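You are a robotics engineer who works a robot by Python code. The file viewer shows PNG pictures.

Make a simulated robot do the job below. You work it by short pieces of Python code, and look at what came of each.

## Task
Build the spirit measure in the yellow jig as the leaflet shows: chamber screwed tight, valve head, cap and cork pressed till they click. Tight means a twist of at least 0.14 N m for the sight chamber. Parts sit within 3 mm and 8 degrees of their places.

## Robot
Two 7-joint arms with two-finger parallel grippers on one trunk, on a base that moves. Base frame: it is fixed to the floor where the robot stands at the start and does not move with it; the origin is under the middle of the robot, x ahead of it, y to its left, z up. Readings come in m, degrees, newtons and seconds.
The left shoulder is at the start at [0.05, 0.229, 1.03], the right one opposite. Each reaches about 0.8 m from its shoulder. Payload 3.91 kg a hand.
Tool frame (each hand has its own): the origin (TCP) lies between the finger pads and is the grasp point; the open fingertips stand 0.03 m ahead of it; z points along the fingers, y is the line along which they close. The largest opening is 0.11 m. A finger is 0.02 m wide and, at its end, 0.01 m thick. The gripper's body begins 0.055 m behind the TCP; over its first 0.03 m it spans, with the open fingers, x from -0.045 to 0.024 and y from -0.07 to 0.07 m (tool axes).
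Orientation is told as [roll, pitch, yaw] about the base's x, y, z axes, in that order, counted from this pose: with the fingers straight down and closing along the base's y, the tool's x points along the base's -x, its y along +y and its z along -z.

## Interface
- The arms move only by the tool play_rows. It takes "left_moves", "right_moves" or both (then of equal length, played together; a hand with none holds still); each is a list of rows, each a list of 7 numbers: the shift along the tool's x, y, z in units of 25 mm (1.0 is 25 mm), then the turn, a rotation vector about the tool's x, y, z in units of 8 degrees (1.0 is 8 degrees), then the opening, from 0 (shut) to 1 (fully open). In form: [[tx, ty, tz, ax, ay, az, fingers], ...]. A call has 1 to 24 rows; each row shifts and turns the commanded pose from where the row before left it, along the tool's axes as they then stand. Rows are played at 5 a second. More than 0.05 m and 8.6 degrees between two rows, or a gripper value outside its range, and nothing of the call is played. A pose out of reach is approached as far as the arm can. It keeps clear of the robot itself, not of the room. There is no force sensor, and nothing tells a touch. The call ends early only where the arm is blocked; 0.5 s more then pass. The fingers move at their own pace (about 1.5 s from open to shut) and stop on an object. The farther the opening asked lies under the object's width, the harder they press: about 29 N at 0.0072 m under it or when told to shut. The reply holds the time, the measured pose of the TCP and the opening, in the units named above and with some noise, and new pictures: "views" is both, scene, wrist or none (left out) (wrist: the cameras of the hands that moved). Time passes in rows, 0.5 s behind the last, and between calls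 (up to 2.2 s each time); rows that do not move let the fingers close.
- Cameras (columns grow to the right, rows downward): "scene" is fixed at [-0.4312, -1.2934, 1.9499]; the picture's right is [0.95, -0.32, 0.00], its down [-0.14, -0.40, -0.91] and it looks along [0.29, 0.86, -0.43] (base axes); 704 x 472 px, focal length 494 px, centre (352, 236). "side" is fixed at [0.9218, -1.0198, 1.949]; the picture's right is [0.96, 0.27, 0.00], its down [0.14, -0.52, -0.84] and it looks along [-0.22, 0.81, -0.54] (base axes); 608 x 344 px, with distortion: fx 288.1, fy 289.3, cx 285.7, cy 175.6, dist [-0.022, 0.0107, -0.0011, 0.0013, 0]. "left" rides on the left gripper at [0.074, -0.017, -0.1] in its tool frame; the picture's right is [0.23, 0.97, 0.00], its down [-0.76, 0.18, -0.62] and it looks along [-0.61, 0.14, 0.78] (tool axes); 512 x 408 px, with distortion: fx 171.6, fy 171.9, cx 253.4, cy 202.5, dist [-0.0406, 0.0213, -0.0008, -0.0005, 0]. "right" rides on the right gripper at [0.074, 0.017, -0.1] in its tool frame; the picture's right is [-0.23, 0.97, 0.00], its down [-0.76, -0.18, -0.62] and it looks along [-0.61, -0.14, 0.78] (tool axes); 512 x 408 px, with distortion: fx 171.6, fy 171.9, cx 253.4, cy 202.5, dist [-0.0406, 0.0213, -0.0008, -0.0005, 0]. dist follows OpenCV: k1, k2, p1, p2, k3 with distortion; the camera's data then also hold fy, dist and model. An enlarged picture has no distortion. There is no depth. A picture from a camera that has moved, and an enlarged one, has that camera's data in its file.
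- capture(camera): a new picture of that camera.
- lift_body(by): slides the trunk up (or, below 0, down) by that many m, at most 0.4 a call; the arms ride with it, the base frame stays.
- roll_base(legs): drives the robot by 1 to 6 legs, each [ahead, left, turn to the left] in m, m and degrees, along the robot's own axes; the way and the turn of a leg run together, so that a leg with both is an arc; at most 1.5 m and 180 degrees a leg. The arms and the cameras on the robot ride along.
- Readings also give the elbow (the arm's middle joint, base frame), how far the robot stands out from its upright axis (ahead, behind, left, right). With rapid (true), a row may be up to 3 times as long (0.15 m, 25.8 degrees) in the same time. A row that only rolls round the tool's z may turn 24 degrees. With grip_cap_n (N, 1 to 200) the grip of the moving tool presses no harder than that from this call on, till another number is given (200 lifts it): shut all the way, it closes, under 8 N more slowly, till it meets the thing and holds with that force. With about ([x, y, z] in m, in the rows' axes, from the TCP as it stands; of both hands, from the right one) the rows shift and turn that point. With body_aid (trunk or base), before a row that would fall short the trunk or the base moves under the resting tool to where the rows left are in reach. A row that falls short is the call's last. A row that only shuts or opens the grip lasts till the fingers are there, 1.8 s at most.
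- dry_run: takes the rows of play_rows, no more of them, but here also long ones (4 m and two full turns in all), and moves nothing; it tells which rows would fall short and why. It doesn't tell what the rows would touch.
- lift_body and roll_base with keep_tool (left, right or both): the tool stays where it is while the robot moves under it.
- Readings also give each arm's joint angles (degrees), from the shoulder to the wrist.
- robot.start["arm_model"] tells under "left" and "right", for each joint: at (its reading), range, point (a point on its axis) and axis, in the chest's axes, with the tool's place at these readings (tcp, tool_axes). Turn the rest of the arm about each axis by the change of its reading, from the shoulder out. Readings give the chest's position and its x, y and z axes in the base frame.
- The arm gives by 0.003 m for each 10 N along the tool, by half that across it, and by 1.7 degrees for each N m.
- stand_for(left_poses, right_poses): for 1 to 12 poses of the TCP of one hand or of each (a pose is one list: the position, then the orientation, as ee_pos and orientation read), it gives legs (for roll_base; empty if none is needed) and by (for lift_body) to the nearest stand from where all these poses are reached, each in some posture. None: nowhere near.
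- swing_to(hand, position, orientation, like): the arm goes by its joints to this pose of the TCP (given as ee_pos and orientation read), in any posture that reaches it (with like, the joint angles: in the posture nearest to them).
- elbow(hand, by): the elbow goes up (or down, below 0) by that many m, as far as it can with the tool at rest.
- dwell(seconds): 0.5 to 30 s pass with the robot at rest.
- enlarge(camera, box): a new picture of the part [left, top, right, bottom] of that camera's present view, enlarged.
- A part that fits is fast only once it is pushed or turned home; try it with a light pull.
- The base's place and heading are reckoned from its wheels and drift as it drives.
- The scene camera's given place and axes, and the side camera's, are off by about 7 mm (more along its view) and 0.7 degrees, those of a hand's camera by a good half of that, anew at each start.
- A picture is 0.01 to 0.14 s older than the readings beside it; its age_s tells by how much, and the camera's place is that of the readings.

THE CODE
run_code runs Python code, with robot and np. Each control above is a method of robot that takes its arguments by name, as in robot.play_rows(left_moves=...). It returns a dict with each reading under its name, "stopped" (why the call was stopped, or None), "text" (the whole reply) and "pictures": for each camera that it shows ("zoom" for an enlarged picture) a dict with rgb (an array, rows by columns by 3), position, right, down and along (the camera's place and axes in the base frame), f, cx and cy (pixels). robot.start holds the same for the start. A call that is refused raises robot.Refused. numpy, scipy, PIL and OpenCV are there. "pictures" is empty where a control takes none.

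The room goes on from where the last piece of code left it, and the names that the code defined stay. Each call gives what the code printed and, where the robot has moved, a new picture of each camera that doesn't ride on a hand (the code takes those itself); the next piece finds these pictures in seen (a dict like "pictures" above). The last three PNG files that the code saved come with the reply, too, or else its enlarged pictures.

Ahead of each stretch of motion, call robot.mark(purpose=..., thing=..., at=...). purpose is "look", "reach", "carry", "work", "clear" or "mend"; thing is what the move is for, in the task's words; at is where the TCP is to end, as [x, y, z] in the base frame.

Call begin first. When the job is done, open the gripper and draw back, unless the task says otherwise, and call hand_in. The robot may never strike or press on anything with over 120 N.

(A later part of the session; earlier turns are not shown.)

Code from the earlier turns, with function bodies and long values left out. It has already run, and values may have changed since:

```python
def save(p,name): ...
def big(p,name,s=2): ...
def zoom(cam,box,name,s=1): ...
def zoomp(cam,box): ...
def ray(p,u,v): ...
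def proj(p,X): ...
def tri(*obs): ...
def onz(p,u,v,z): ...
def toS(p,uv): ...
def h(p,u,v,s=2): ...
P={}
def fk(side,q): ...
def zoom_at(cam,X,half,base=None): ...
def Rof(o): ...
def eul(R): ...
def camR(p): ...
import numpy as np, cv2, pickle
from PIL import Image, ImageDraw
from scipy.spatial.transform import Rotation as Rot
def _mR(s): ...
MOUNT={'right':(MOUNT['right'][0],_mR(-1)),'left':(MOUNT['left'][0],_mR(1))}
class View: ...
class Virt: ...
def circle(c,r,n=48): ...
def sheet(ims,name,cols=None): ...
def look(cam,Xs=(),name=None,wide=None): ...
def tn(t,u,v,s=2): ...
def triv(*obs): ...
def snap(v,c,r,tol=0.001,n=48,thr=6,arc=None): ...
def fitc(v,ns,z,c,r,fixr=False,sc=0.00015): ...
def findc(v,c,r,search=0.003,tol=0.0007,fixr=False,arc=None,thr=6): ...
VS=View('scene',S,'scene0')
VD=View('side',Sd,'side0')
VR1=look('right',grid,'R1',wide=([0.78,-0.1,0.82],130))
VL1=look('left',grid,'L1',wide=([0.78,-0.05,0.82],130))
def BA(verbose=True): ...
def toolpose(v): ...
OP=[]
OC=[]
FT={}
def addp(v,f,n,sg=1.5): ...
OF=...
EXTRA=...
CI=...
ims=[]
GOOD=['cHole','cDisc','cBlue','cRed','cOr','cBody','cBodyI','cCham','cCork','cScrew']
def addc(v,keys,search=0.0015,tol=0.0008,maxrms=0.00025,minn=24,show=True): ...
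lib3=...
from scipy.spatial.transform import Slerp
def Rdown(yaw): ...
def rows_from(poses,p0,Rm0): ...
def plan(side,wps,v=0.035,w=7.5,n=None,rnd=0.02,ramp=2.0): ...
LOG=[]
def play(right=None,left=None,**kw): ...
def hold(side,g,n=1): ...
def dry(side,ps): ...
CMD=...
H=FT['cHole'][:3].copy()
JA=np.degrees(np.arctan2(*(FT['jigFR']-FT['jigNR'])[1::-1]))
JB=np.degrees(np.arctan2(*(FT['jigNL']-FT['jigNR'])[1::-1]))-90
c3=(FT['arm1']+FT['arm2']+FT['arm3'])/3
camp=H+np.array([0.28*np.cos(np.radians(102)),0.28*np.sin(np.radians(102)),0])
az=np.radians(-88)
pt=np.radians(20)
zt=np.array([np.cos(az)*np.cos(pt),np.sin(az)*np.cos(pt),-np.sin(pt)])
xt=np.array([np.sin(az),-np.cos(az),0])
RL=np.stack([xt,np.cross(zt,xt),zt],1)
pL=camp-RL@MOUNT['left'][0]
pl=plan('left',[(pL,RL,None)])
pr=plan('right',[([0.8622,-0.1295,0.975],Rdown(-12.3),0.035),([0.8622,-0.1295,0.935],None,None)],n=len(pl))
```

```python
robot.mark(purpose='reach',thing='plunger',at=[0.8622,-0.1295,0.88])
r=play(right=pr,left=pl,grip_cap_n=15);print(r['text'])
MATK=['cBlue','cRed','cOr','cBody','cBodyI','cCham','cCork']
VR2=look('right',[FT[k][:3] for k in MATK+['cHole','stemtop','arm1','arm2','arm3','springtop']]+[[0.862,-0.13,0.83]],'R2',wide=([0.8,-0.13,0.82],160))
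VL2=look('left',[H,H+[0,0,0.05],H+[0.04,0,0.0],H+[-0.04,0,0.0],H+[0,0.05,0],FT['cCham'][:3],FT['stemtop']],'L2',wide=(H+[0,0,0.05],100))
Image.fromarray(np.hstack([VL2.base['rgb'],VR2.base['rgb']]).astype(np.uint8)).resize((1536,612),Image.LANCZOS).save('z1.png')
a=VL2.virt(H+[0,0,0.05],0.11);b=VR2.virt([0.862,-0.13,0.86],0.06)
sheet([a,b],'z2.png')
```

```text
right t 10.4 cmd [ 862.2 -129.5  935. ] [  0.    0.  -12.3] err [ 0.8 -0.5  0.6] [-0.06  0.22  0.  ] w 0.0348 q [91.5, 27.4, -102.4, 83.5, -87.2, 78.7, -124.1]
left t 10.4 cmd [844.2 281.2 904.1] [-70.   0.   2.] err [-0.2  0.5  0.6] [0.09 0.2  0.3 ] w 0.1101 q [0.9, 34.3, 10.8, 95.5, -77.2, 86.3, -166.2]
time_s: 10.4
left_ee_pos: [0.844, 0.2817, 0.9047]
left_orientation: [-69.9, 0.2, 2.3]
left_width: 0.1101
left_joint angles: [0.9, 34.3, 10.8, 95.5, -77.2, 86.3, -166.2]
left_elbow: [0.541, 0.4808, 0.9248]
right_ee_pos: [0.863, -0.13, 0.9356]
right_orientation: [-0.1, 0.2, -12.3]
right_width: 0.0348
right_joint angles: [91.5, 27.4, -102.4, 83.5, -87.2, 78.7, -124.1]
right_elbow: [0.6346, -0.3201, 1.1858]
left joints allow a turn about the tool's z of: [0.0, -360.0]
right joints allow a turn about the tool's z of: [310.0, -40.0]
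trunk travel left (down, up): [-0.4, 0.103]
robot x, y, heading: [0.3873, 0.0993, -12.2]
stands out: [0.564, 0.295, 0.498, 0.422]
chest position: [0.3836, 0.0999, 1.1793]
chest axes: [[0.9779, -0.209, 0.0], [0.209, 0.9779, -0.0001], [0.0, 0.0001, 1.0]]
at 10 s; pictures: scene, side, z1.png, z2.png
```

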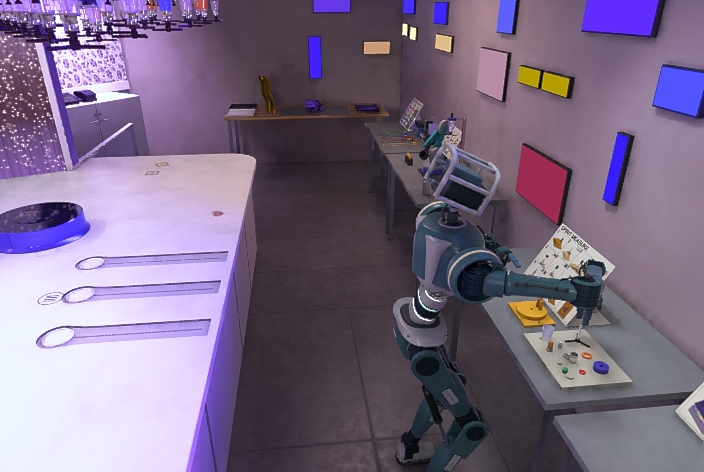

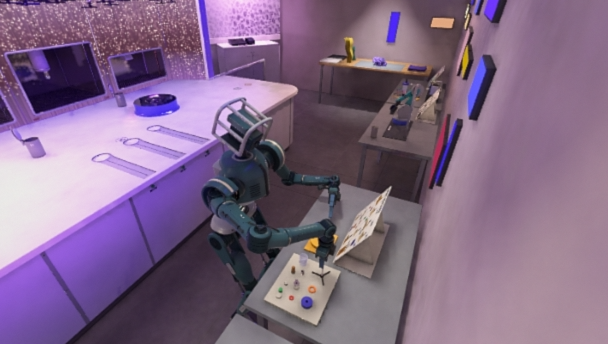

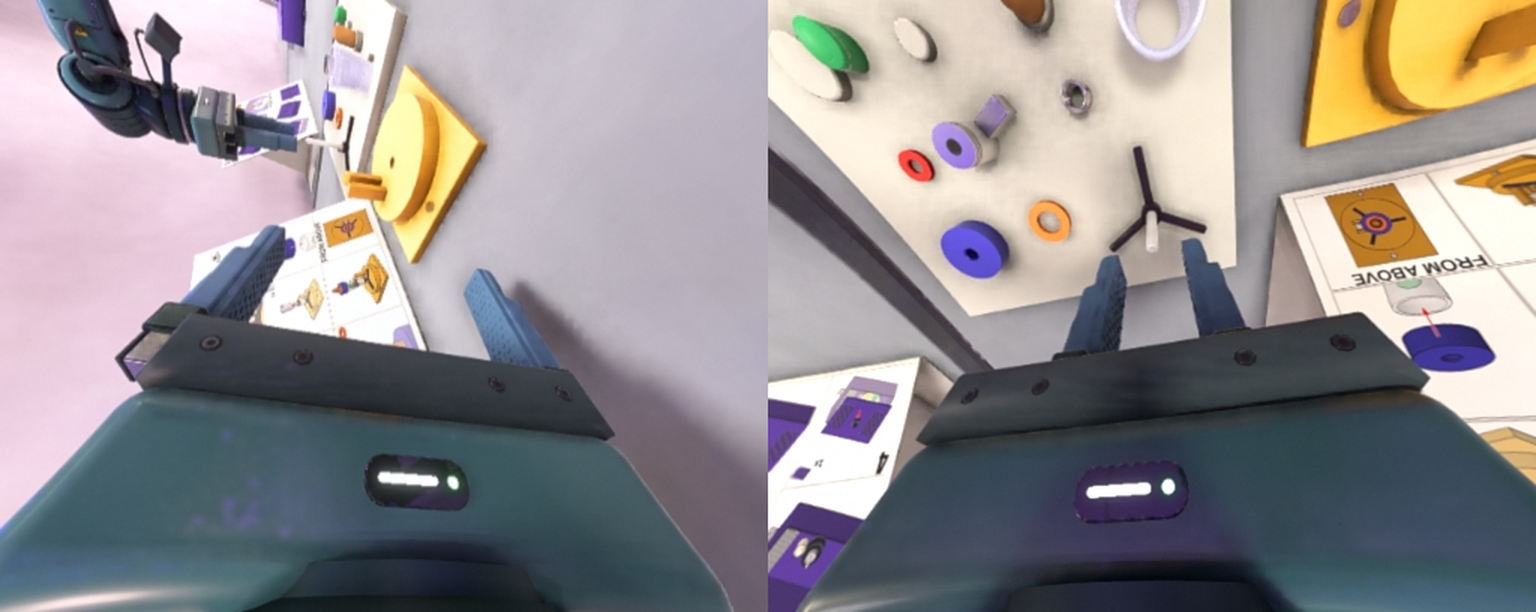

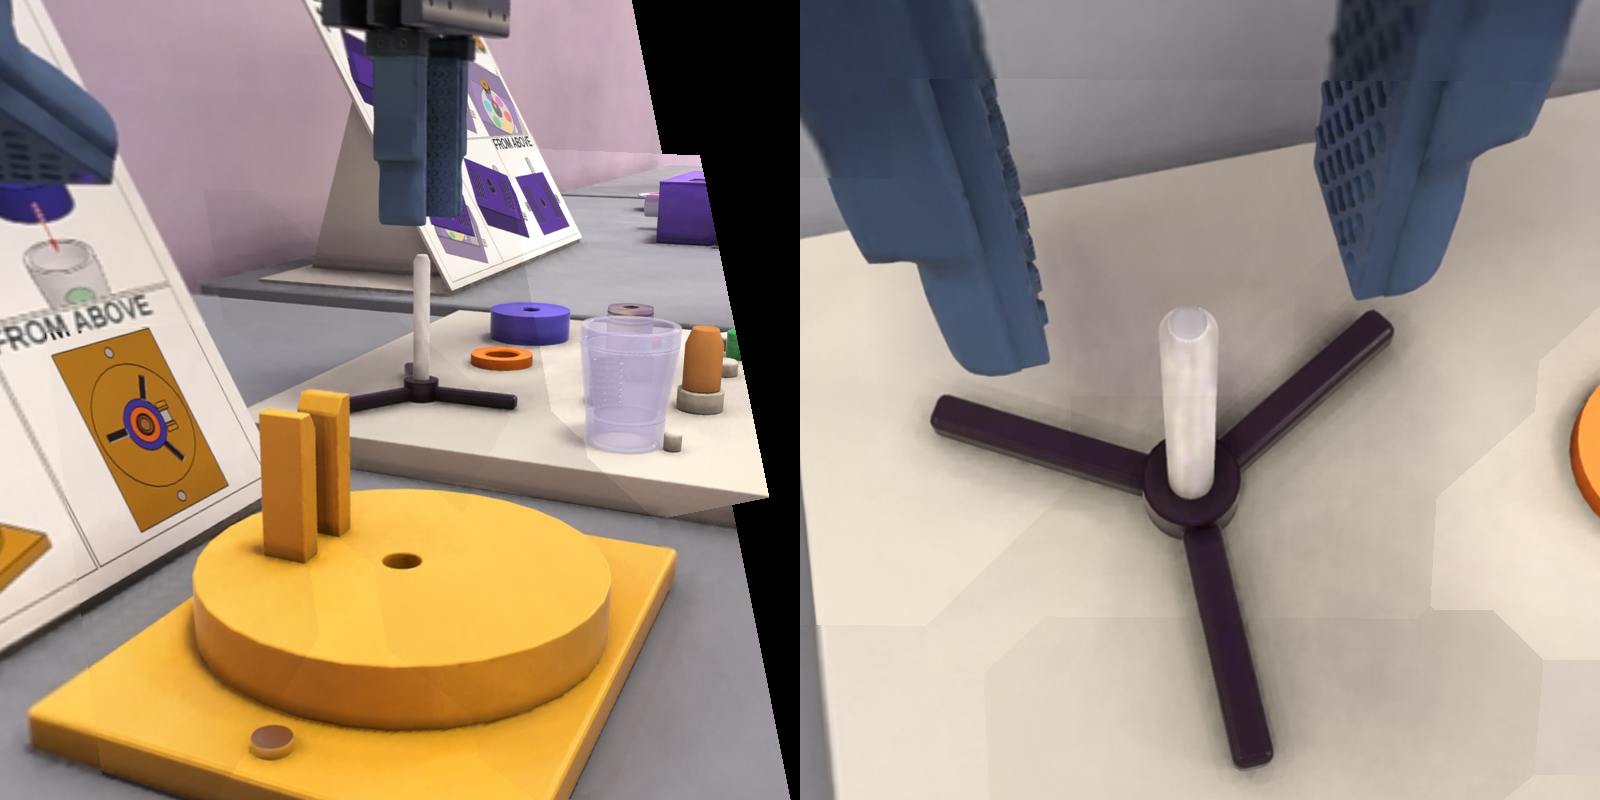

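```python
addc(VR2,['cBlue','cRed','cOr','cBody','cBodyI','cScrew'],search=0.003)
addc(VL2,['cHole','cDisc'],search=0.004,tol=0.0015,maxrms=0.0006)
for k,(u,w) in dict(stemtop=(422,256),blue=(530,309),orange=(501,353),bodytop=(630,307),hole=(401,560),corktop=(705,329),jigNL=(30,712),jigNR=(674,548)).items(): addp(VL2,k,a.n(u,w),3)
addp(VR2,'stemtop',b.n(388,324),3)
rep=BA()
for r_ in rep:
    if r_[0] in('R2','L2'): print(r_)
print(toolpose(VR2)[0],eul(toolpose(VR2)[1]))
q=findc(VR2,FT['stemtop'],0.0026,search=0.001,tol=0.0005);print(q[0],q[1],q[3])
q2=findc(VR2,np.r_[FT['stemtop'][:2],0.824],0.009,search=0.002,tol=0.0008);print(q2[0],q2[1],q2[3])
tp,tR=toolpose(VR2)
def fing(tp,tR,w): return np.array([tp+tR@[x,y*w/2,0.03] for x in(-.01,.01) for y in(-1,1)])
a=VL2.virt([0.862,-0.13,0.865],0.06).dots(fing(tp,tR,0.035)).circ(q[0],q[1],n=8).circ(q2[0],q2[1],n=12)
b=VR2.virt([0.862,-0.13,0.89],0.03).dots(fing(tp,tR,0.035)).circ(q[0],q[1],n=8).circ(q2[0],q2[1],n=12)
sheet([a,b],'z1.png')
```

```text
R2 cBlue [-0.07  1.47] 47 0.07 True
R2 cRed [0.12 1.36] 47 0.04 True
R2 cOr [-0.05  1.18] 47 0.07 True
R2 cBody [0.14 1.24] 36 0.02 True
R2 cBodyI [0.15 1.17] 48 0.01 True
L2 cHole [ 0.38 -4.52] 40 0.1 True
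L2 cDisc [ 0.08 -3.94] 27 0.2 True
cost 66.5
left [-0.37  0.59 -0.1 ] [ 0.09 -0.19  0.22] sd [0.38 0.37 0.36] [0.13 0.12 0.09]
right [-2.53  1.37  2.68] [ 0.32 -0.13 -0.08] sd [0.4  0.39 0.35] [0.14 0.13 0.09]
scene [-3.5  -6.12  5.19] [0.34 0.25 0.14] sd [5.14 5.51 4.8 ] [0.12 0.12 0.16]
side [2.75 8.78 3.08] [-0.03  0.4   0.08] sd [4.48 4.65 3.67] [0.17 0.15 0.19]
R1 [0.39 0.37 0.85] [0.03 0.02 0.03]
L1 [-0.45 -0.49 -0.07] [ 0.02 -0.08 -0.02]
L2 [ 0.1   0.54 -0.66] [0.01 0.05 0.02]
R2 [-0.55  0.12 -0.53] [-0.01 -0.04 -0.04]
arm1 [ 814.1 -118.8  821.1] [0.92 0.92 1.14]
arm2 [ 876.  -175.6  821.1] [1.35 1.2  1.18]
arm3 [894.2 -92.5 821.1] [1.38 1.19 1.18]
blue [ 821.8 -285.2  833.3] [0.99 1.15 1.12]
bodytop [ 761.4 -219.5  849.2] [0.84 1.02 1.04]
cBlue [ 822.2 -285.3  833.5   24.8] [0.82 0.86 0.83 0.07]
cBody [ 761.4 -219.6  849.4   12.4] [0.7  0.73 0.76 0.05]
cBodyI [ 761.4 -219.6  849.4    4.5] [0.69 0.73 0.76 0.04]
cCham [763.6 -78.2 864.5  21.2] [17.26  8.74 46.03  2.73]
cCork [ 727.  -139.5  855.1    6.1] [0.61 0.63 0.72 0.06]
cDisc [825.   93.1 829.3  59.3] [0.57 0.54 0.72 0.13]
cHole [825.   93.2 829.6   5.7] [0.57 0.54 0.72 0.05]
cOr [ 831.2 -211.2  821.6   17.4] [0.75 0.74 0.81 0.06]
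cRed [ 752.3 -276.3  820.4   10.7] [0.79 0.84 0.84 0.05]
cScrew [809.2  22.4 814.8   4.9] [0.58 0.54 0.74 0.06]
chambertop [761.9 -78.5 866. ] [0.76 0.82 1.19]
corktop [ 727.2 -139.7  854.6] [0.74 0.88 0.99]
green [ 696.9 -255.3  829.8] [1.11 1.17 1.7 ]
hole [825.1  93.1 829.6] [0.74 0.77 0.98]
jigFR [869.1  -2.5 810.6] [1.01 0.89 1.05]
jigNL [781.2 188.2 810.6] [0.89 0.99 1.11]
jigNR [744.5  24.2 810.6] [0.69 0.92 1.  ]
leafBR [900.3 -23.9 804.3] [2.18 2.81 2.9 ]
matcornerNL [703.3 -22.  814.6] [1.72 2.08 1.51]
matcornerNR [ 637.9 -312.7  814.6] [1.12 1.25 1.48]
orange [ 831.  -211.5  821.4] [0.95 1.05 1.14]
peg1 [ 710.6 -212.5  822.6] [0.85 1.   1.11]
peg2 [ 695.2 -280.3  822.6] [1.12 1.2  1.16]
red [ 752.2 -276.1  820.2] [0.94 1.13 1.18]
screw [809.2  22.1 814.4] [0.9  0.84 1.49]
springtop [ 771.4 -139.9  837. ] [0.84 0.92 1.22]
stemtop [ 861.6 -129.   886.9] [0.79 0.73 0.98]
('L2', 'stemtop', 'p', array([-0.64,  0.22]))
('L2', 'blue', 'p', array([0.2 , 0.02]))
('L2', 'orange', 'p', array([ 0.16, -0.17]))
('L2', 'bodytop', 'p', array([-0.09, -0.18]))
('L2', 'hole', 'p', array([ 0.11, -0.13]))
('L2', 'corktop', 'p', array([-0.  , -0.13]))
('L2', 'jigNL', 'p', array([  62.03, -110.08]))
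('L2', 'jigNR', 'p', array([ 0.97, -0.16]))
('R2', 'stemtop', 'p', array([-0.08, -0.09]))
('R2', 'cBlue', 'c', array([0.01, 0.04]))
('R2', 'cRed', 'c', array([0.  , 0.02]))
('R2', 'cOr', 'c', array([-0.01,  0.03]))
('R2', 'cBody', 'c', array([0.01, 0.02]))
('R2', 'cBodyI', 'c', array([0.01, 0.01]))
('L2', 'cHole', 'c', array([-0.06,  0.1 ]))
('L2', 'cDisc', 'c', array([-0.02,  0.13]))
[ 0.86170559 -0.12876304  0.93501664] [ -0.04140039   0.22123448 -12.40151377]
[ 0.8621675 -0.129004   0.8869423] 0.0026136796016406516 0.00011130251703966164
[ 0.86231916 -0.12928987  0.824     ] 0.008776102874461036 5.4659658148505977e-05
at 10 s; pictures: z1.png
```

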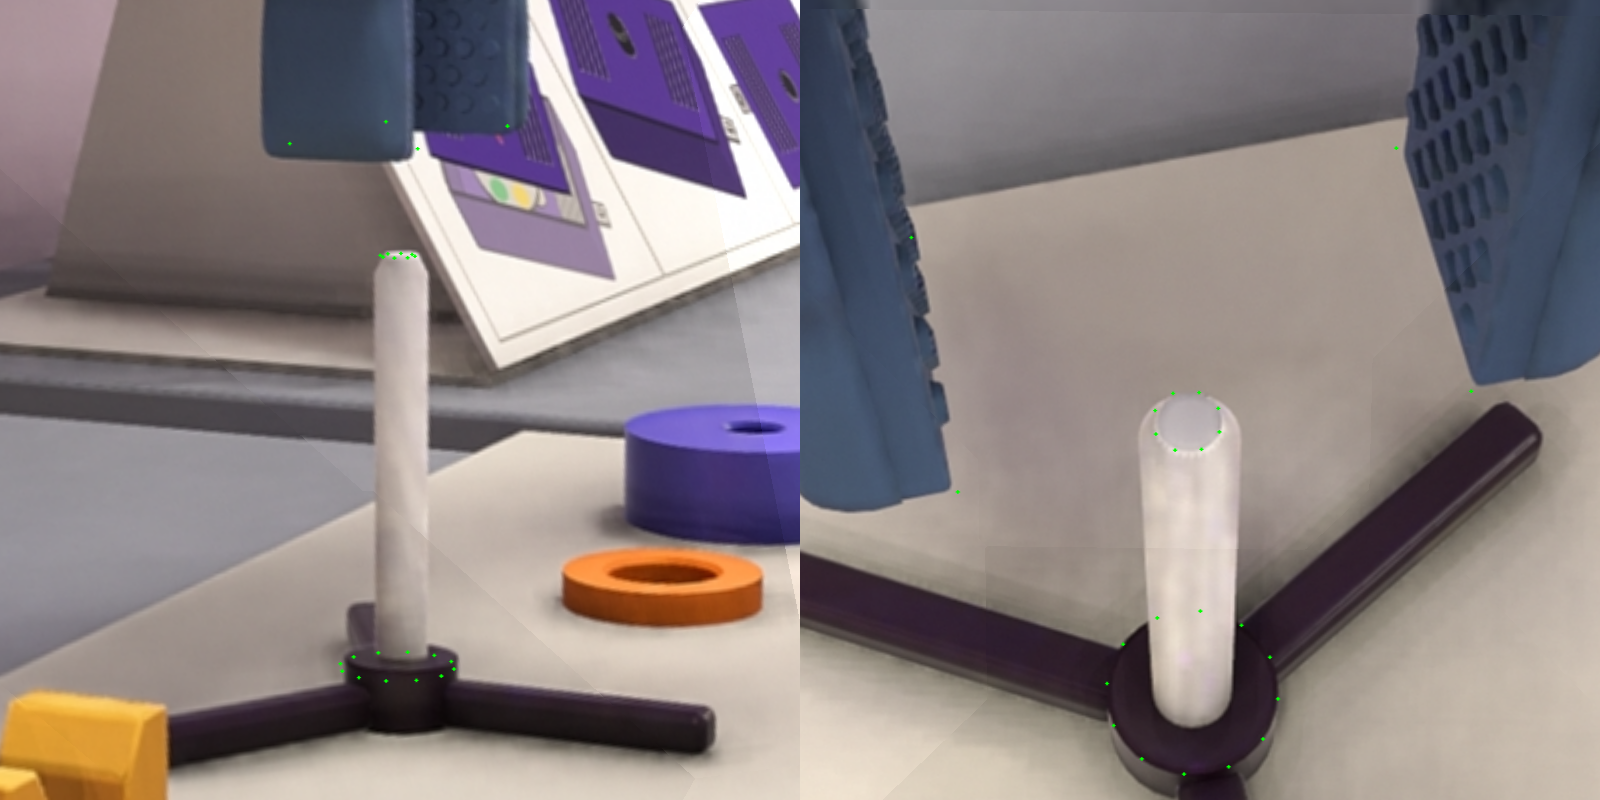

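```python
OP[:]=[o for o in OP if not(o[0] is VL2 and o[1]=='jigNL')]
src=open('lib2.py').read()
src=src.replace("fs=sorted({o[1] for o in OP+OC})","fs=sorted({o[1] for o in OP+OC}|{'FING'})")
src=src.replace("""        for cam,Xt,nn,sg in OF:
""","""        fa,fb,fc=x[idx['f','FING']];out.append(np.array([(fa-.0102)/.0005,(fb-.0005)/.001,(fc-.03)/.0004]))
        for vo,vh,(sx,sy,w),nn,sg in OX:
            o_,R_=vh.pose(np.zeros(6),x[idx[vh]]);t,Rm=MOUNT[vh.cam];Rt=R_@Rm.T;X=o_-Rt@t+Rt@np.array([sx*fa,sy*(w/2+fb),fc])
            e=(vo.norm(X,ps[vo])-nn)*np.linalg.norm(X-ps[vo][0]);out.append(e/sg)
            if rep is not None: rep.append((vo.name,(sx,sy,w),'x',np.round(e*1000,2)))
        for cam,(sx,sy,w),nn,sg in OF:
            Xt=[sx*fa,sy*(w/2+fb),fc]
""")
src=src.replace("tuple(Xt)","(sx,sy,w)")
open('lib2.py','w').write(src);exec(src)
FT['FING']=np.array([.0103,.0006,.03])
OF=[(c,(np.sign(X[0]),np.sign(X[1]),0.11),n,.0002) for c,X,n,s in OF]
OF+=[('right',(1,1,.035),b.n(151,489),.00015),('right',(1,-1,.035),b.n(677,386),.00015),('right',(-1,-1,.035),b.n(604,150),.00015)]
OX=[(VL2,VR2,(1,-1,.035),a.n(511,131),.0004)]
FT['cHub']=np.r_[q2[0],q2[1]];FT['cTip']=np.r_[q[0],q[1]]
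for v in (VR2,VR1,VL1): addc(v,['cHub'],search=0.0015)
addc(VR2,['cTip'],search=0.0005,tol=0.0004)
OP[:]=[o for o in OP if not(o[0] is VL2 and o[1]=='stemtop')];addp(VL2,'stemtop',a.n(401,254),1.5)
addp(VL2,'cHub',a.n(401,662),2)
EXTRA+=[lambda g:(g('cTip')[:3]-g('stemtop'))/.0002,lambda g:(g('cTip')[:2]-g('cHub')[:2])/.0005]
rep=BA()
for r_ in rep:
    if r_[2] in 'fx': print(r_)
print(toolpose(VR2)[0],eul(toolpose(VR2)[1]))
```

```text
R2 cHub [ 0. -0.] 28 0.05 True
R1 cHub [0.55 0.28] 33 0.17 True
L1 cHub [ 0.21 -0.91] 33 0.16 True
R2 cTip [0. 0.] 40 0.1 True
cost 40.3
left [-0.43  0.72 -1.58] [ 0.02 -0.17  0.21] sd [0.36 0.41 0.49] [0.12 0.11 0.07]
right [-2.62  1.51  1.29] [ 0.26 -0.09 -0.06] sd [0.33 0.41 0.5 ] [0.13 0.11 0.07]
scene [-6.35 -7.22  1.47] [0.34 0.27 0.13] sd [5.   5.42 4.63] [0.12 0.12 0.15]
side [2.26 6.88 0.11] [-0.05  0.41  0.07] sd [4.38 4.6  3.57] [0.17 0.14 0.19]
R1 [0.18 0.28 0.88] [ 0.05 -0.01  0.03]
L1 [ 0.02 -0.41 -0.09] [ 0.02 -0.08  0.  ]
L2 [-0.08  0.57 -0.67] [-0.02  0.04 -0.04]
R2 [-0.77  0.14 -0.31] [-0.04 -0.01 -0.01]
FING [ 9.8  0.6 29.9] [0.06 0.12 0.38]
arm1 [ 813.9 -118.8  821.7] [0.88 0.9  1.11]
arm2 [ 876.  -175.6  821.6] [1.3  1.18 1.14]
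arm3 [894.2 -92.4 821.6] [1.34 1.18 1.15]
blue [ 821.7 -285.4  833.9] [0.9  1.1  1.07]
bodytop [ 761.3 -219.7  849.8] [0.78 0.97 0.99]
cBlue [ 822.  -285.5  834.    24.9] [0.72 0.8  0.79 0.07]
cBody [ 761.1 -219.7  850.    12.4] [0.64 0.68 0.72 0.05]
cBodyI [ 761.1 -219.7  850.     4.5] [0.64 0.68 0.72 0.04]
cCham [763.5 -77.9 864.6  21.2] [17.29  8.73 46.02  2.73]
cCork [ 726.6 -139.4  855.6    6.2] [0.58 0.58 0.68 0.06]
cDisc [824.8  93.6 829.9  59.4] [0.52 0.54 0.64 0.13]
cHole [824.9  93.6 830.1   5.7] [0.52 0.54 0.63 0.05]
cHub [ 861.8 -129.   826.1    8.8] [0.61 0.61 0.73 0.05]
cOr [ 831.1 -211.3  822.1   17.4] [0.67 0.69 0.75 0.05]
cRed [ 752.  -276.5  820.9   10.7] [0.71 0.78 0.78 0.05]
cScrew [809.   22.7 815.3   4.9] [0.54 0.53 0.66 0.06]
cTip [ 861.9 -128.9  887.9    2.6] [0.61 0.58 0.76 0.04]
chambertop [761.5 -78.3 866.6] [0.74 0.8  1.17]
corktop [ 726.9 -139.7  855.2] [0.7  0.84 0.93]
green [ 696.4 -255.4  830.3] [1.08 1.12 1.68]
hole [824.9  93.5 830.1] [0.7  0.78 0.92]
jigFR [869.1  -2.2 811.1] [0.96 0.88 0.99]
jigNL [780.9 188.8 811. ] [0.86 1.   1.05]
jigNR [744.2  24.5 811.1] [0.66 0.92 0.93]
leafBR [900.3 -23.7 804.9] [2.16 2.81 2.89]
matcornerNL [702.9 -21.7 815. ] [1.72 2.07 1.47]
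matcornerNR [ 637.3 -313.   815. ] [1.08 1.19 1.44]
orange [ 831.  -211.6  821.9] [0.87 1.01 1.08]
peg1 [ 710.2 -212.6  823.1] [0.81 0.96 1.07]
peg2 [ 694.8 -280.5  823. ] [1.08 1.15 1.12]
red [ 751.9 -276.3  820.7] [0.88 1.08 1.15]
screw [809.   22.5 815. ] [0.87 0.84 1.46]
springtop [ 771.1 -139.8  837.6] [0.8  0.89 1.19]
stemtop [ 861.8 -129.   887.9] [0.62 0.61 0.75]
('L2', (1, -1, 0.035), 'x', array([-0.09,  0.45]))
('right', (np.float64(1.0), np.float64(-1.0), 0.11), 'f', array([-0.3 , -0.07]))
('right', (np.float64(-1.0), np.float64(-1.0), 0.11), 'f', array([0.06, 0.06]))
('right', (np.float64(1.0), np.float64(1.0), 0.11), 'f', array([-0.01,  0.02]))
('right', (np.float64(-1.0), np.float64(1.0), 0.11), 'f', array([ 0.04, -0.08]))
('left', (np.float64(1.0), np.float64(-1.0), 0.11), 'f', array([-0.23,  0.14]))
('left', (np.float64(-1.0), np.float64(-1.0), 0.11), 'f', array([ 0.31, -0.22]))
('left', (np.float64(1.0), np.float64(1.0), 0.11), 'f', array([ 0.08, -0.14]))
('left', (np.float64(-1.0), np.float64(1.0), 0.11), 'f', array([-0.15,  0.22]))
('right', (1, 1, 0.035), 'f', array([ 0.02, -0.  ]))
('right', (1, -1, 0.035), 'f', array([ 0.03, -0.  ]))
('right', (-1, -1, 0.035), 'f', array([ 0.04, -0.02]))
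[ 0.86182261 -0.12898474  0.93490094] [-5.85666332e-03  1.81208755e-01 -1.24066891e+01]
at 10 s; pictures: none, as the robot has not moved
```

```python
FIX=Rot.from_rotvec(np.radians([0.03,-0.18,0])).as_matrix()
def Rd(yaw): return FIX@Rdown(yaw)
robot.mark(purpose='reach',thing='plunger',at=[0.8622,-0.1295,0.882])
ps=plan('right',[([0.8622,-0.1295,0.882],Rd(-12.3),0.022)],v=0.02)
ps+=[(ps[-1][0],ps[-1][1],0.0)]
r=play(right=ps,grip_cap_n=15)
VR3=look('right',[FT[k][:3] for k in ['cBlue','cRed','cOr','cBody','cHub','stemtop']],'R3')
addc(VR3,['cBlue','cRed','cOr','cBody','cBodyI','cHub'],search=0.002)
VL3=look('left',[H,FT['stemtop'],FT['cHub'][:3]],'L3')
a=VL3.virt([0.862,-0.13,0.855],0.06);b=VR3.virt([0.862,-0.13,0.855],0.04)
sheet([a,b],'z1.png')
```

```text
right t 13.1 cmd [ 862.2 -129.5  882. ] [  0.1  -0.2 -12.3] err [ 1.  -1.9 -0.8] [ 0.12 -0.06  0.  ] w 0.0069 q [86.2, 26.4, -104.3, 81.1, -91.0, 73.5, -124.5]
R3 cBlue [-0.47  1.4 ] 48 0.15 True
R3 cRed [-0.1  1.1] 46 0.04 True
R3 cOr [-0.51  0.95] 48 0.1 True
R3 cBody [-0.06  1.05] 44 0.07 True
R3 cBodyI [-0.03  1.02] 48 0.02 True
R3 cHub [-0.69  0.23] 30 0.1 True
at 13 s; pictures: scene, side, z1.png
```

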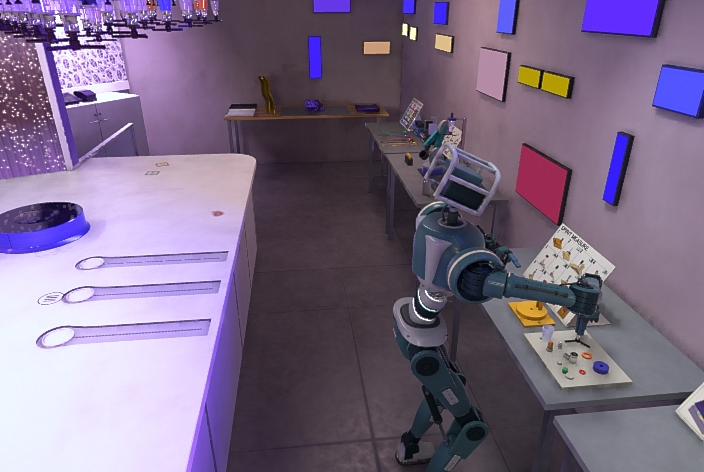

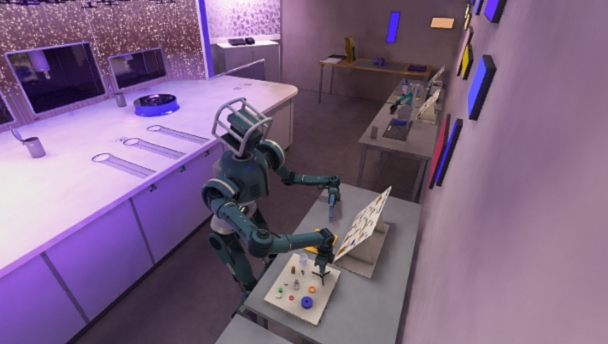

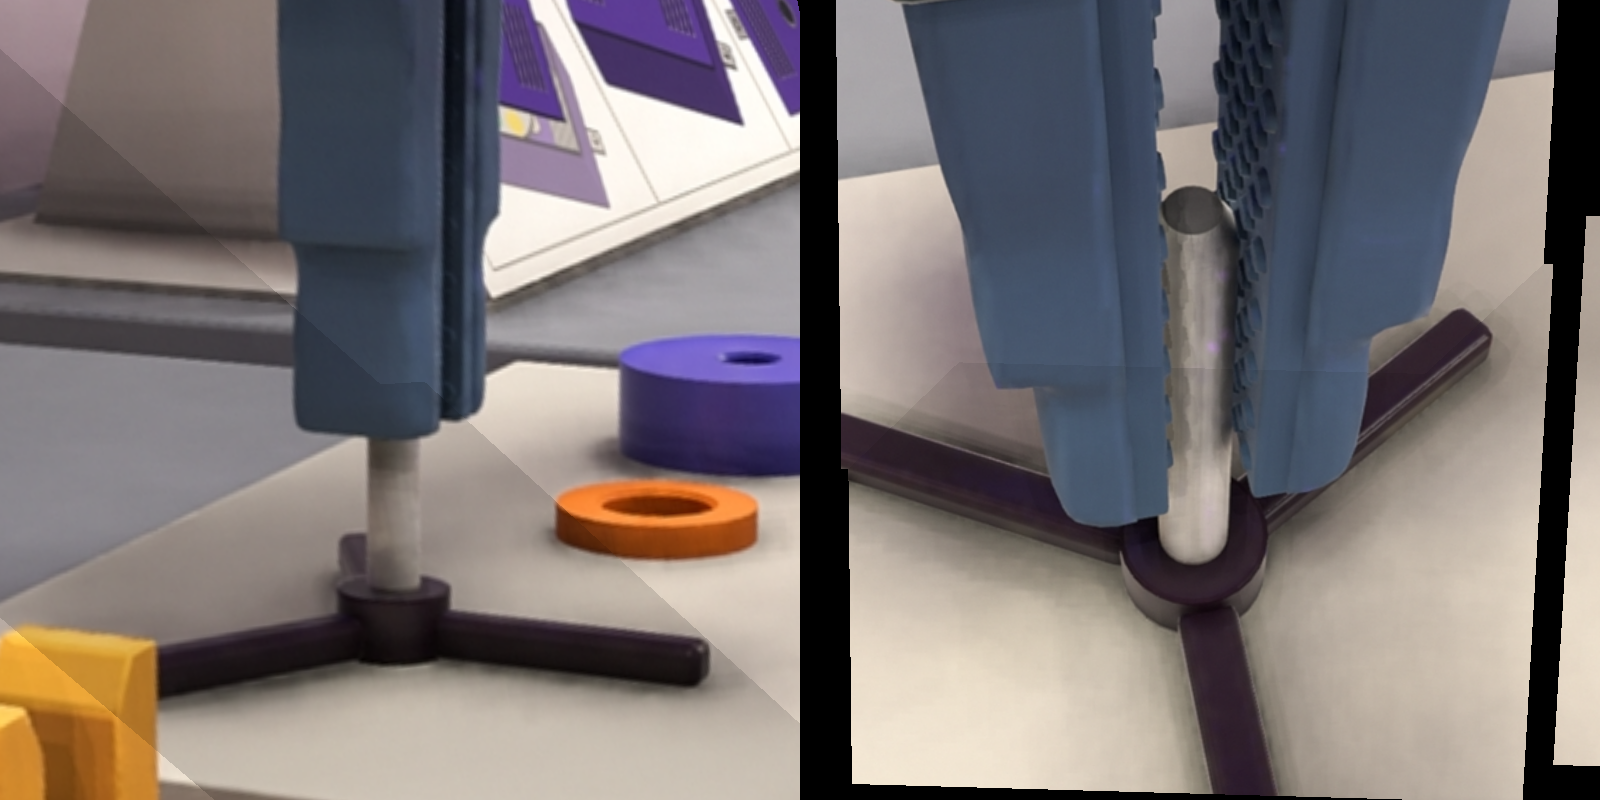

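```python
BA(False);print(toolpose(VR3)[0],eul(toolpose(VR3)[1]),VR3.eps)
H=FT['cHole'][:3].copy();OFF=np.array([0.0003,-0.0005,0])
robot.mark(purpose='carry',thing='plunger',at=[H[0],H[1],0.897])
T=H+OFF
ps=plan('right',[([0.8622,-0.1295,0.90],None,None),([0.8622,-0.1295,0.935],None,None),([0.85,-0.05,0.965],None,None),([T[0],T[1],0.965],None,None),([T[0],T[1],0.916],None,None)],v=0.028,rnd=0.015,ramp=3)
print(len(ps));r=play(right=ps)
def JL(name,zs=(0.85,)):
    v=look('left',[H,H+[0.04,0,0],H+[-0.04,0,0],H+[0,0.05,0]]+[[H[0],H[1],z] for z in zs],name);return v
def JR(name,zs=(0.85,)):
    v=look('right',[H,H+[0.04,0,0],H+[-0.05,0,0],H+[0,0.05,0],H+[0,-0.06,0],H+[-0.04,0.04,0],H+[-0.04,-0.04,0]]+[[H[0],H[1],z] for z in zs],name);return v
VL4=JL('L4',(0.87,));VR4=JR('R4',(0.85,0.9))
a=VL4.virt(H+[0,0,0.025],0.045);b=VR4.virt(H+[0,0,0.01],0.07)
sheet([a,b],'z1.png')
```

```text
[ 0.86208711 -0.12937984  0.88208831] [  0.27355592  -0.10897044 -12.35592842] [-0.00015466  0.0005341  -0.0005088  -0.00059915  0.00068626  0.00036465]
15
right t 16.4 cmd [825.1  93.3 916. ] [  0.1  -0.2 -12.3] err [-0.7  0.6 -0.3] [ 0.03 -0.04  0.  ] w 0.0069 q [88.2, -2.2, -101.8, 77.0, -89.2, 78.0, -100.4]
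at 16 s; pictures: scene, side, z1.png
```

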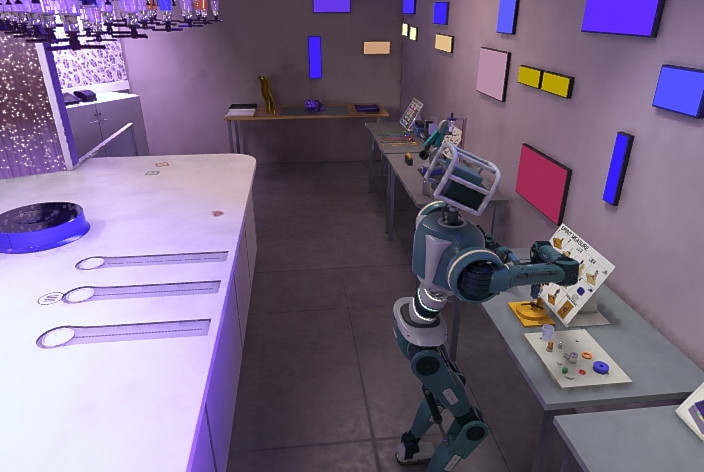

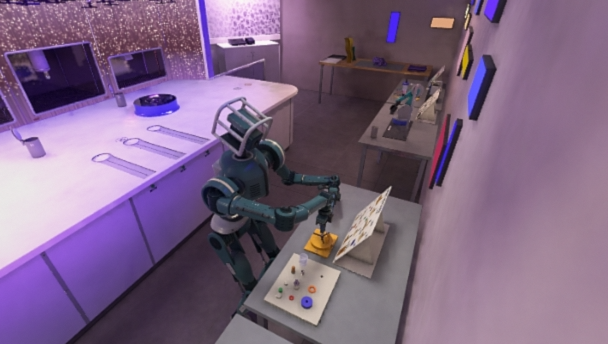

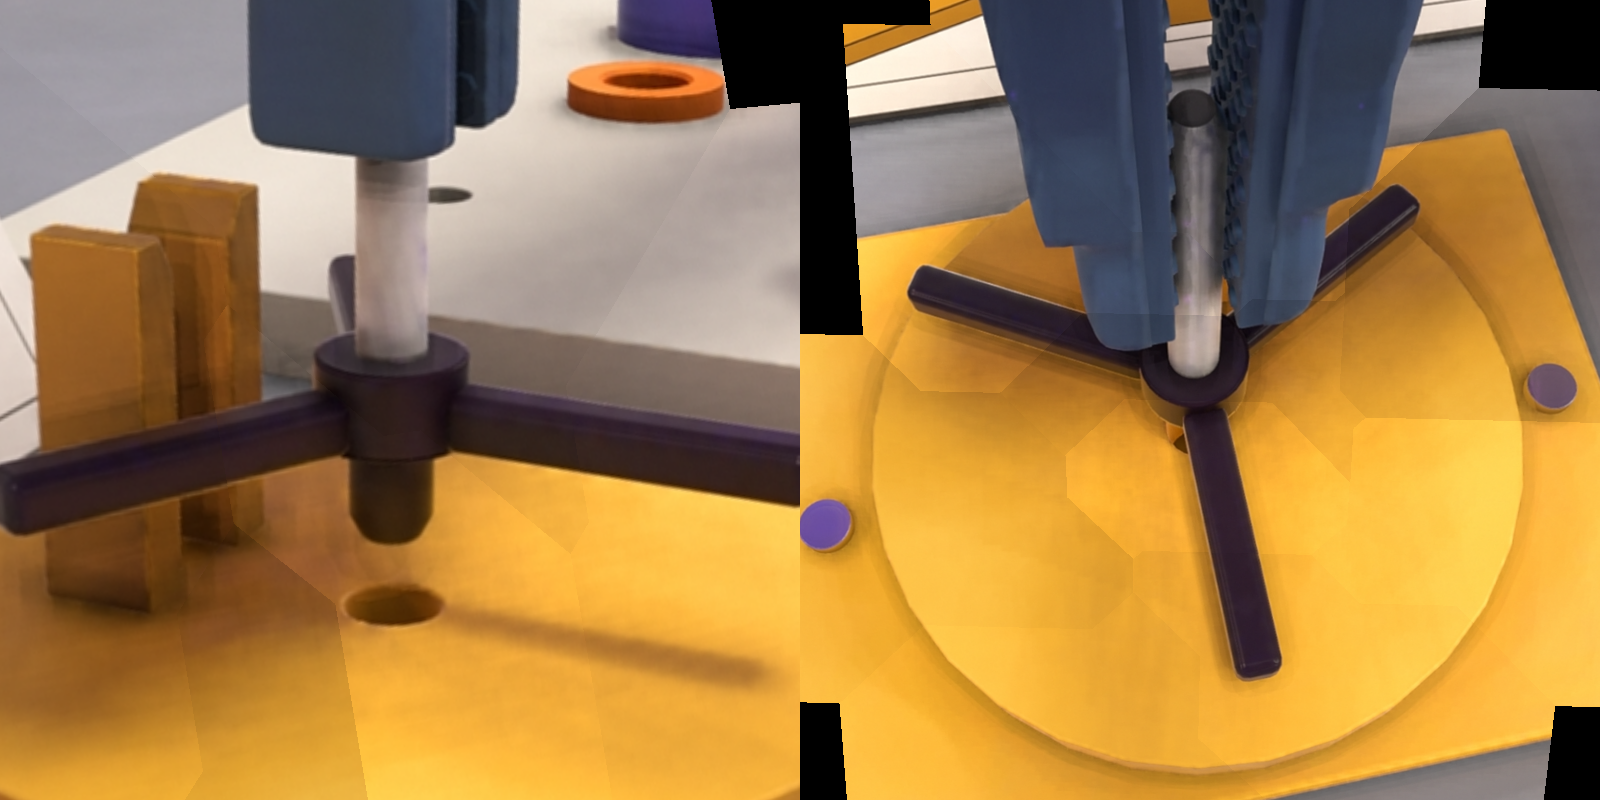

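```python
s2=2*H-FT['cScrew'][:3];s2[2]=FT['cScrew'][2]
q=findc(VL1,s2,0.0049,search=0.002);FT['cScrew2']=np.r_[q[0],q[1]];print(q[0],q[1],q[3])
addc(VL1,['cScrew2']);addc(VL2,['cScrew2'],search=0.002);addc(VR4,['cScrew','cScrew2','cDisc'],search=0.002,maxrms=0.0003)
EXTRA+=[lambda g:(g('cScrew')[2]-g('cScrew2')[2])/.0002,lambda g:(g('cDisc')[:3]-g('cHole')[:3])/.0002]
BA(False);H=FT['cHole'][:3].copy()
tp,tR=toolpose(VR4);print(tp,eul(tR),H,FT['cScrew'],FT['cScrew2'])
zh=FT['cHub'][2]+0.034
q=findc(VR4,[H[0],H[1],zh],0.0088,search=0.002,fixr=True);print((q[0]-H)*1000,q[3])
print(np.degrees(np.arctan2(*(FT['cScrew2']-FT['cScrew'])[1::-1]))-90)
print(np.degrees(np.arctan2(*(b.onz(457,668,zh-0.004)-q[0])[1::-1])))
```

```text
[0.84065135 0.16460128 0.81506383] 0.005017339405875466 3.09231010380469e-05
L1 cScrew2 [ 0. -0.] 44 0.03 True
L2 cScrew2 [ 0.2  -0.28] 48 0.16 True
R4 cScrew [-0.59  0.96] 44 0.04 True
R4 cScrew2 [-0.69  0.64] 47 0.06 True
R4 cDisc [-0.6   0.86] 34 0.19 True
[0.82508276 0.09424907 0.91662267] [  0.13324588  -0.15915076 -12.39922854] [0.82464151 0.09389269 0.82975197] [0.80880094 0.02290227 0.81502268 0.0048994 ] [0.84054184 0.16474396 0.81508712 0.004948  ]
[ 0.38090652  0.38225981 29.92319071] 8.104756795585521e-05
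-12.613666693441061
166.8180949704102
at 16 s; pictures: none, as the robot has not moved
```

```python
c=CMD['right'][0]+[-0.00035,-0.00035,0]
ps=plan('right',[([c[0],c[1],0.911],Rd(-12.0),None),([c[0],c[1],0.8968],None,None)],v=0.007,rnd=0.001,ramp=1.5)
r=play(right=ps)
VL5=JL('L5',(0.87,));VR5=JR('R5',(0.85,0.9))
addc(VR5,['cScrew','cScrew2','cDisc'],search=0.002,maxrms=0.0003)
a=VL5.virt(H+[0,0,0.02],0.06);b=VR5.virt(H+[0,0,0.01],0.07)
sheet([a,b],'z1.png')
```

```text
right t 17.7 cmd [824.7  92.9 896.8] [  0.1  -0.2 -12. ] err [ 2.1 -0.1  1.2] [ 0.12 -0.06 -0.3 ] w 0.0073 q [86.4, -2.4, -103.1, 76.0, -90.6, 76.4, -100.8]
R5 cScrew [-1.49  0.48] 44 0.04 True
R5 cScrew2 [-1.44  0.74] 45 0.04 True
R5 cDisc [-1.56  0.61] 33 0.1 True
at 18 s; pictures: scene, side, z1.png
```

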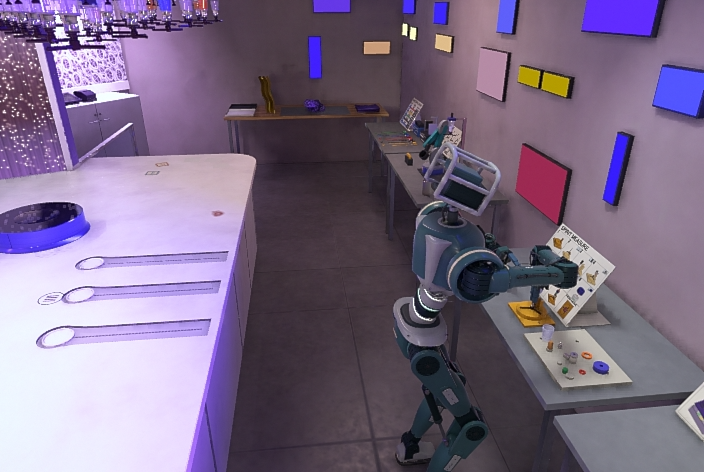

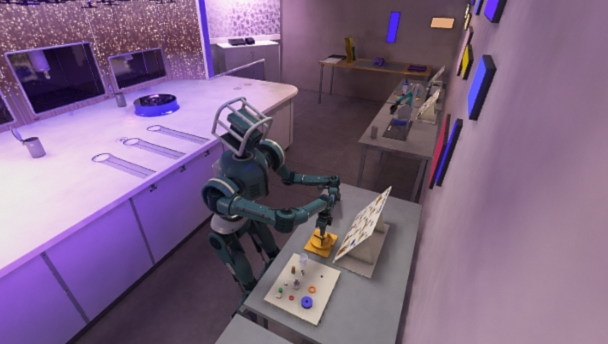

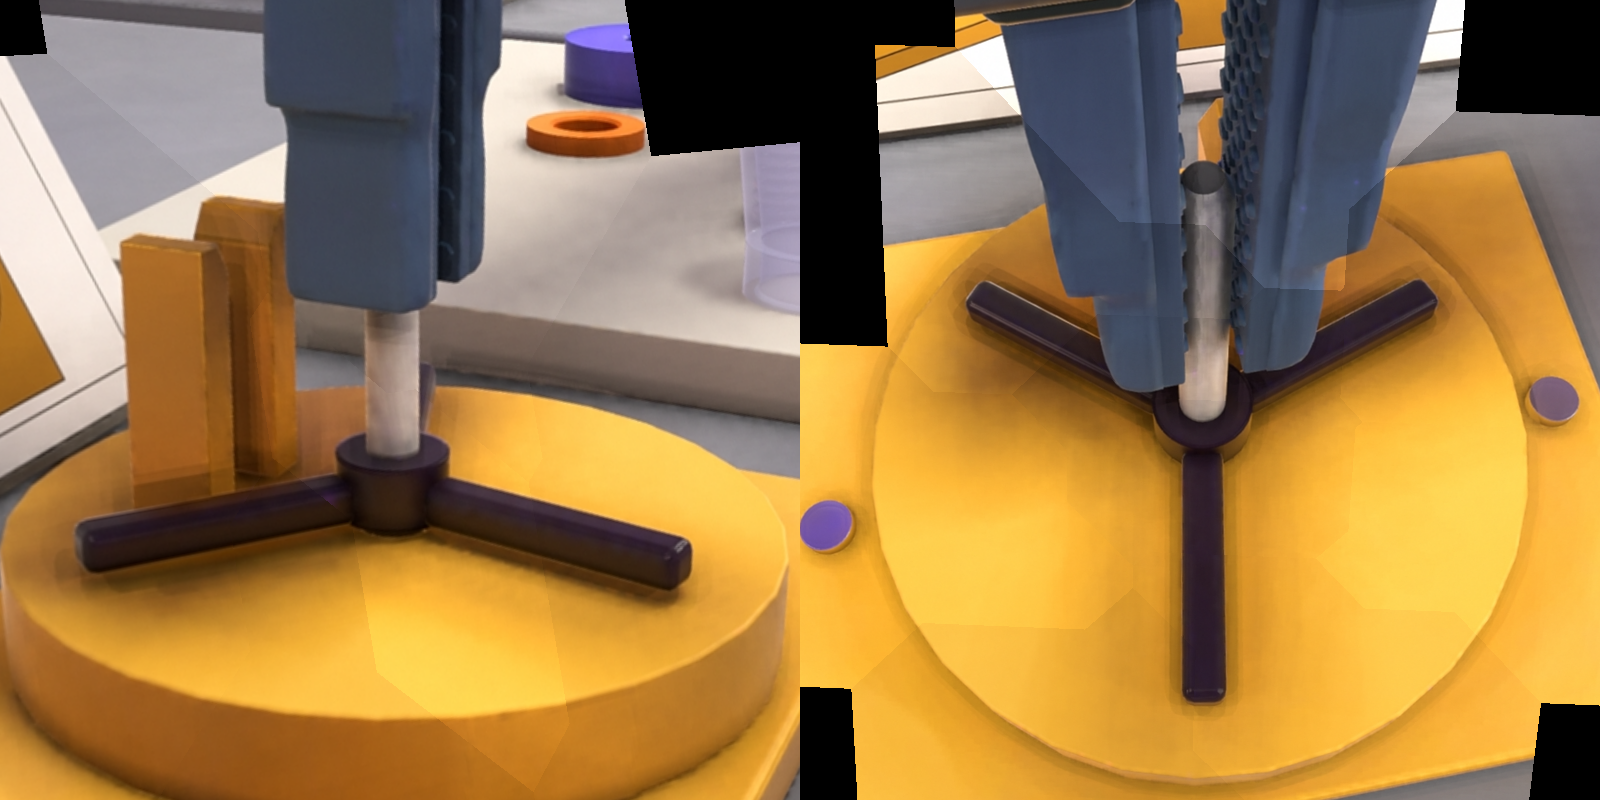

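```python
addc(VL5,['cDisc','cScrew2'],search=0.002,maxrms=0.0006)
BA(False);H=FT['cHole'][:3].copy()
tp,tR=toolpose(VR5);print(tp,eul(tR),H,VR5.tool()[0])
q=findc(VR5,[H[0],H[1],H[2]+0.0111],0.0088,search=0.002,fixr=True);print((q[0]-H)*1000,q[3])
for u,w in ((404,693),(176,291),(627,290)): print(np.degrees(np.arctan2(*(b.onz(u,w,H[2]+0.0075)-q[0])[1::-1])))
def ortho(v,c,half,size=800,ang=0):
    g=(np.arange(size)-(size-1)/2)/size*2*half;x,y=np.meshgrid(g,g);an=np.radians(ang)
    ex=np.array([np.cos(an),np.sin(an),0]);ey=np.array([np.sin(an),-np.cos(an),0])
    return np.clip(v.sample(np.array(c)+x[...,None]*ex+y[...,None]*ey)[0],0,255).astype(np.uint8)
o1=ortho(VR5,H+[0,0,0.0075],0.08,ang=-12.6)
# leaflet's top view, straightened
BR=FT['leafBR'];tdir=np.array([np.sin(np.radians(12.6)),np.cos(np.radians(12.6)),0]);ndir=np.array([tdir[1],-tdir[0],0])
up=(P['leafTR']-P['leafBR']);up-=tdir*(up@tdir);up/=np.linalg.norm(up)
cc=BR+tdir*0.06+up*0.05
VL5.grab(cc,30);VL5.grab(cc+tdir*0.1,41)
g=(np.arange(800)-399.5)/800*0.11;x,y=np.meshgrid(g,g)
VR5.grab(cc,41)
o2=np.clip(VL2.sample(cc-x[...,None]*tdir-y[...,None]*up)[0],0,255).astype(np.uint8)
sheet([o1,o2],'z1.png')
```

```text
L5 cDisc [0.82 0.4 ] 34 0.23 True
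L5 cScrew2 [0.82 0.22] 48 0.07 True
[0.82563653 0.0931832  0.89798894] [  0.1275294   -0.15558548 -12.40218516] [0.82450564 0.09407591 0.82973294] [0.82434045 0.09360475 0.89817032]
[ 0.51475253 -0.69518112 11.1       ] 6.256593006506807e-05
157.10219139907048
36.876026022477966
-82.94256495331756
at 18 s; pictures: z1.png
```

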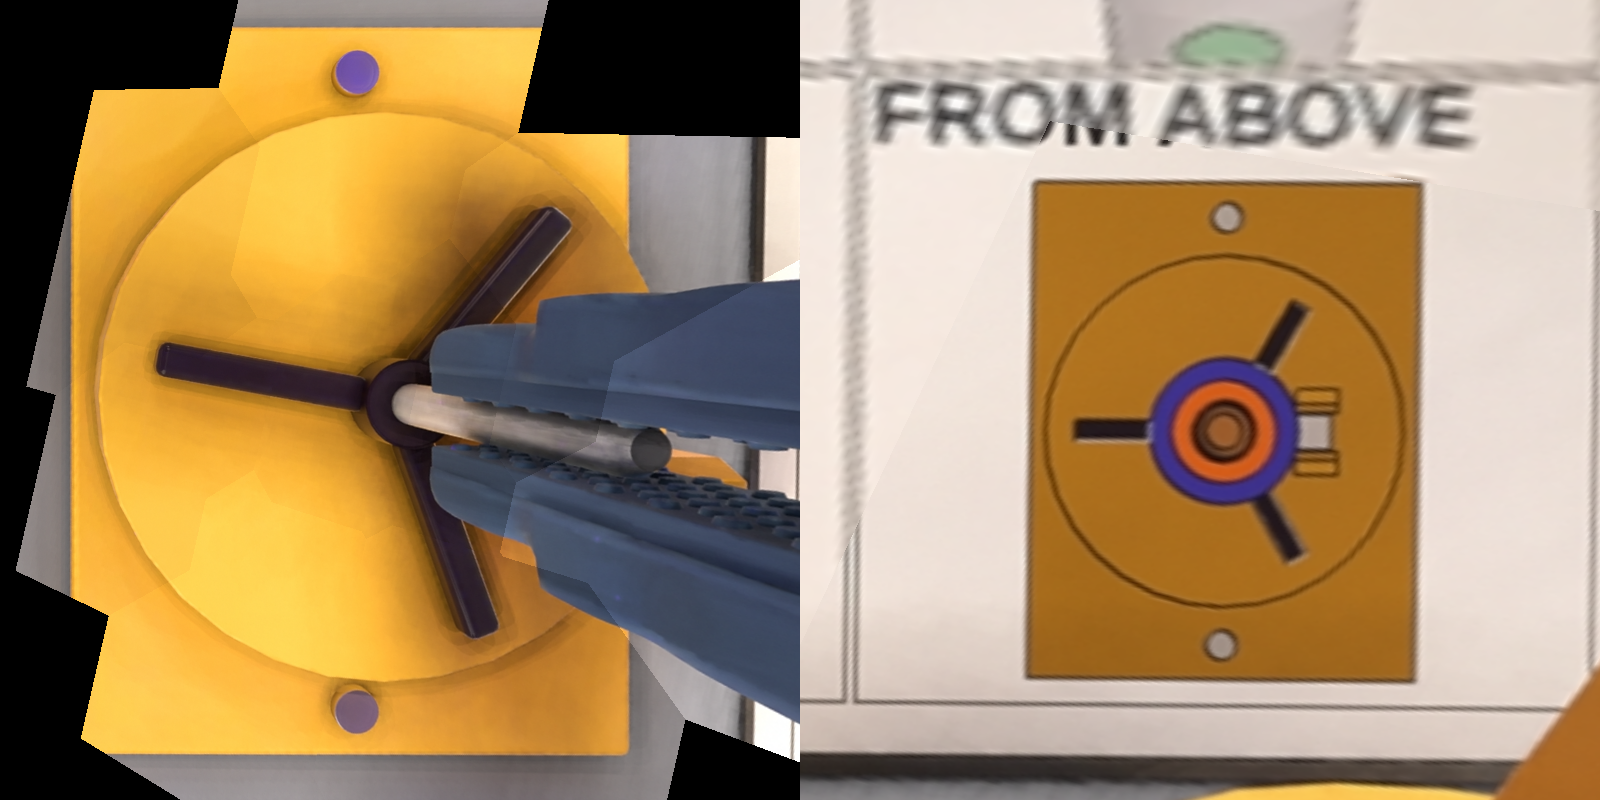

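```python
def toolvirt(v,Xt,half,size=800):
    tp,tR=toolpose(v);return v.virt(tp+tR@np.array(Xt),half,size,up=-tR[:,2])
addc(VL4,['cDisc','cScrew2','cHole'],search=0.002,maxrms=0.0006);BA(False);H=FT['cHole'][:3].copy()
a=toolvirt(VR4,[0,0,0.025],0.025).gain(1,0.7);b=toolvirt(VR5,[0,0,0.025],0.025).gain(1,0.7)
c=VL5.virt(H+[0,0,0.018],0.025).gain(1,0.6).circ(H,0.0088,n=16).circ(H+[0,0,0.0111],0.0088,n=16);d=VL4.virt(H+[0,0,0.018],0.025).gain(1,0.6).circ(H,0.0057,n=16)
sheet([a,b,d,c],'z1.png',2)
for v in (VR4,VR5): print(toolpose(v)[0],eul(toolpose(v)[1]))
print(H)
```

```text
L4 cDisc [0.88 0.28] 28 0.11 True
L4 cScrew2 [0.83 0.15] 47 0.1 True
L4 cHole [ 0.74 -0.04] 44 0.13 True
[0.82500615 0.09445716 0.91675931] [  0.14020412  -0.14946141 -12.39795819]
[0.82573041 0.09320918 0.89798755] [  0.12758982  -0.15886767 -12.40659887]
[0.82459502 0.09407329 0.82968092]
at 18 s; pictures: z1.png
```

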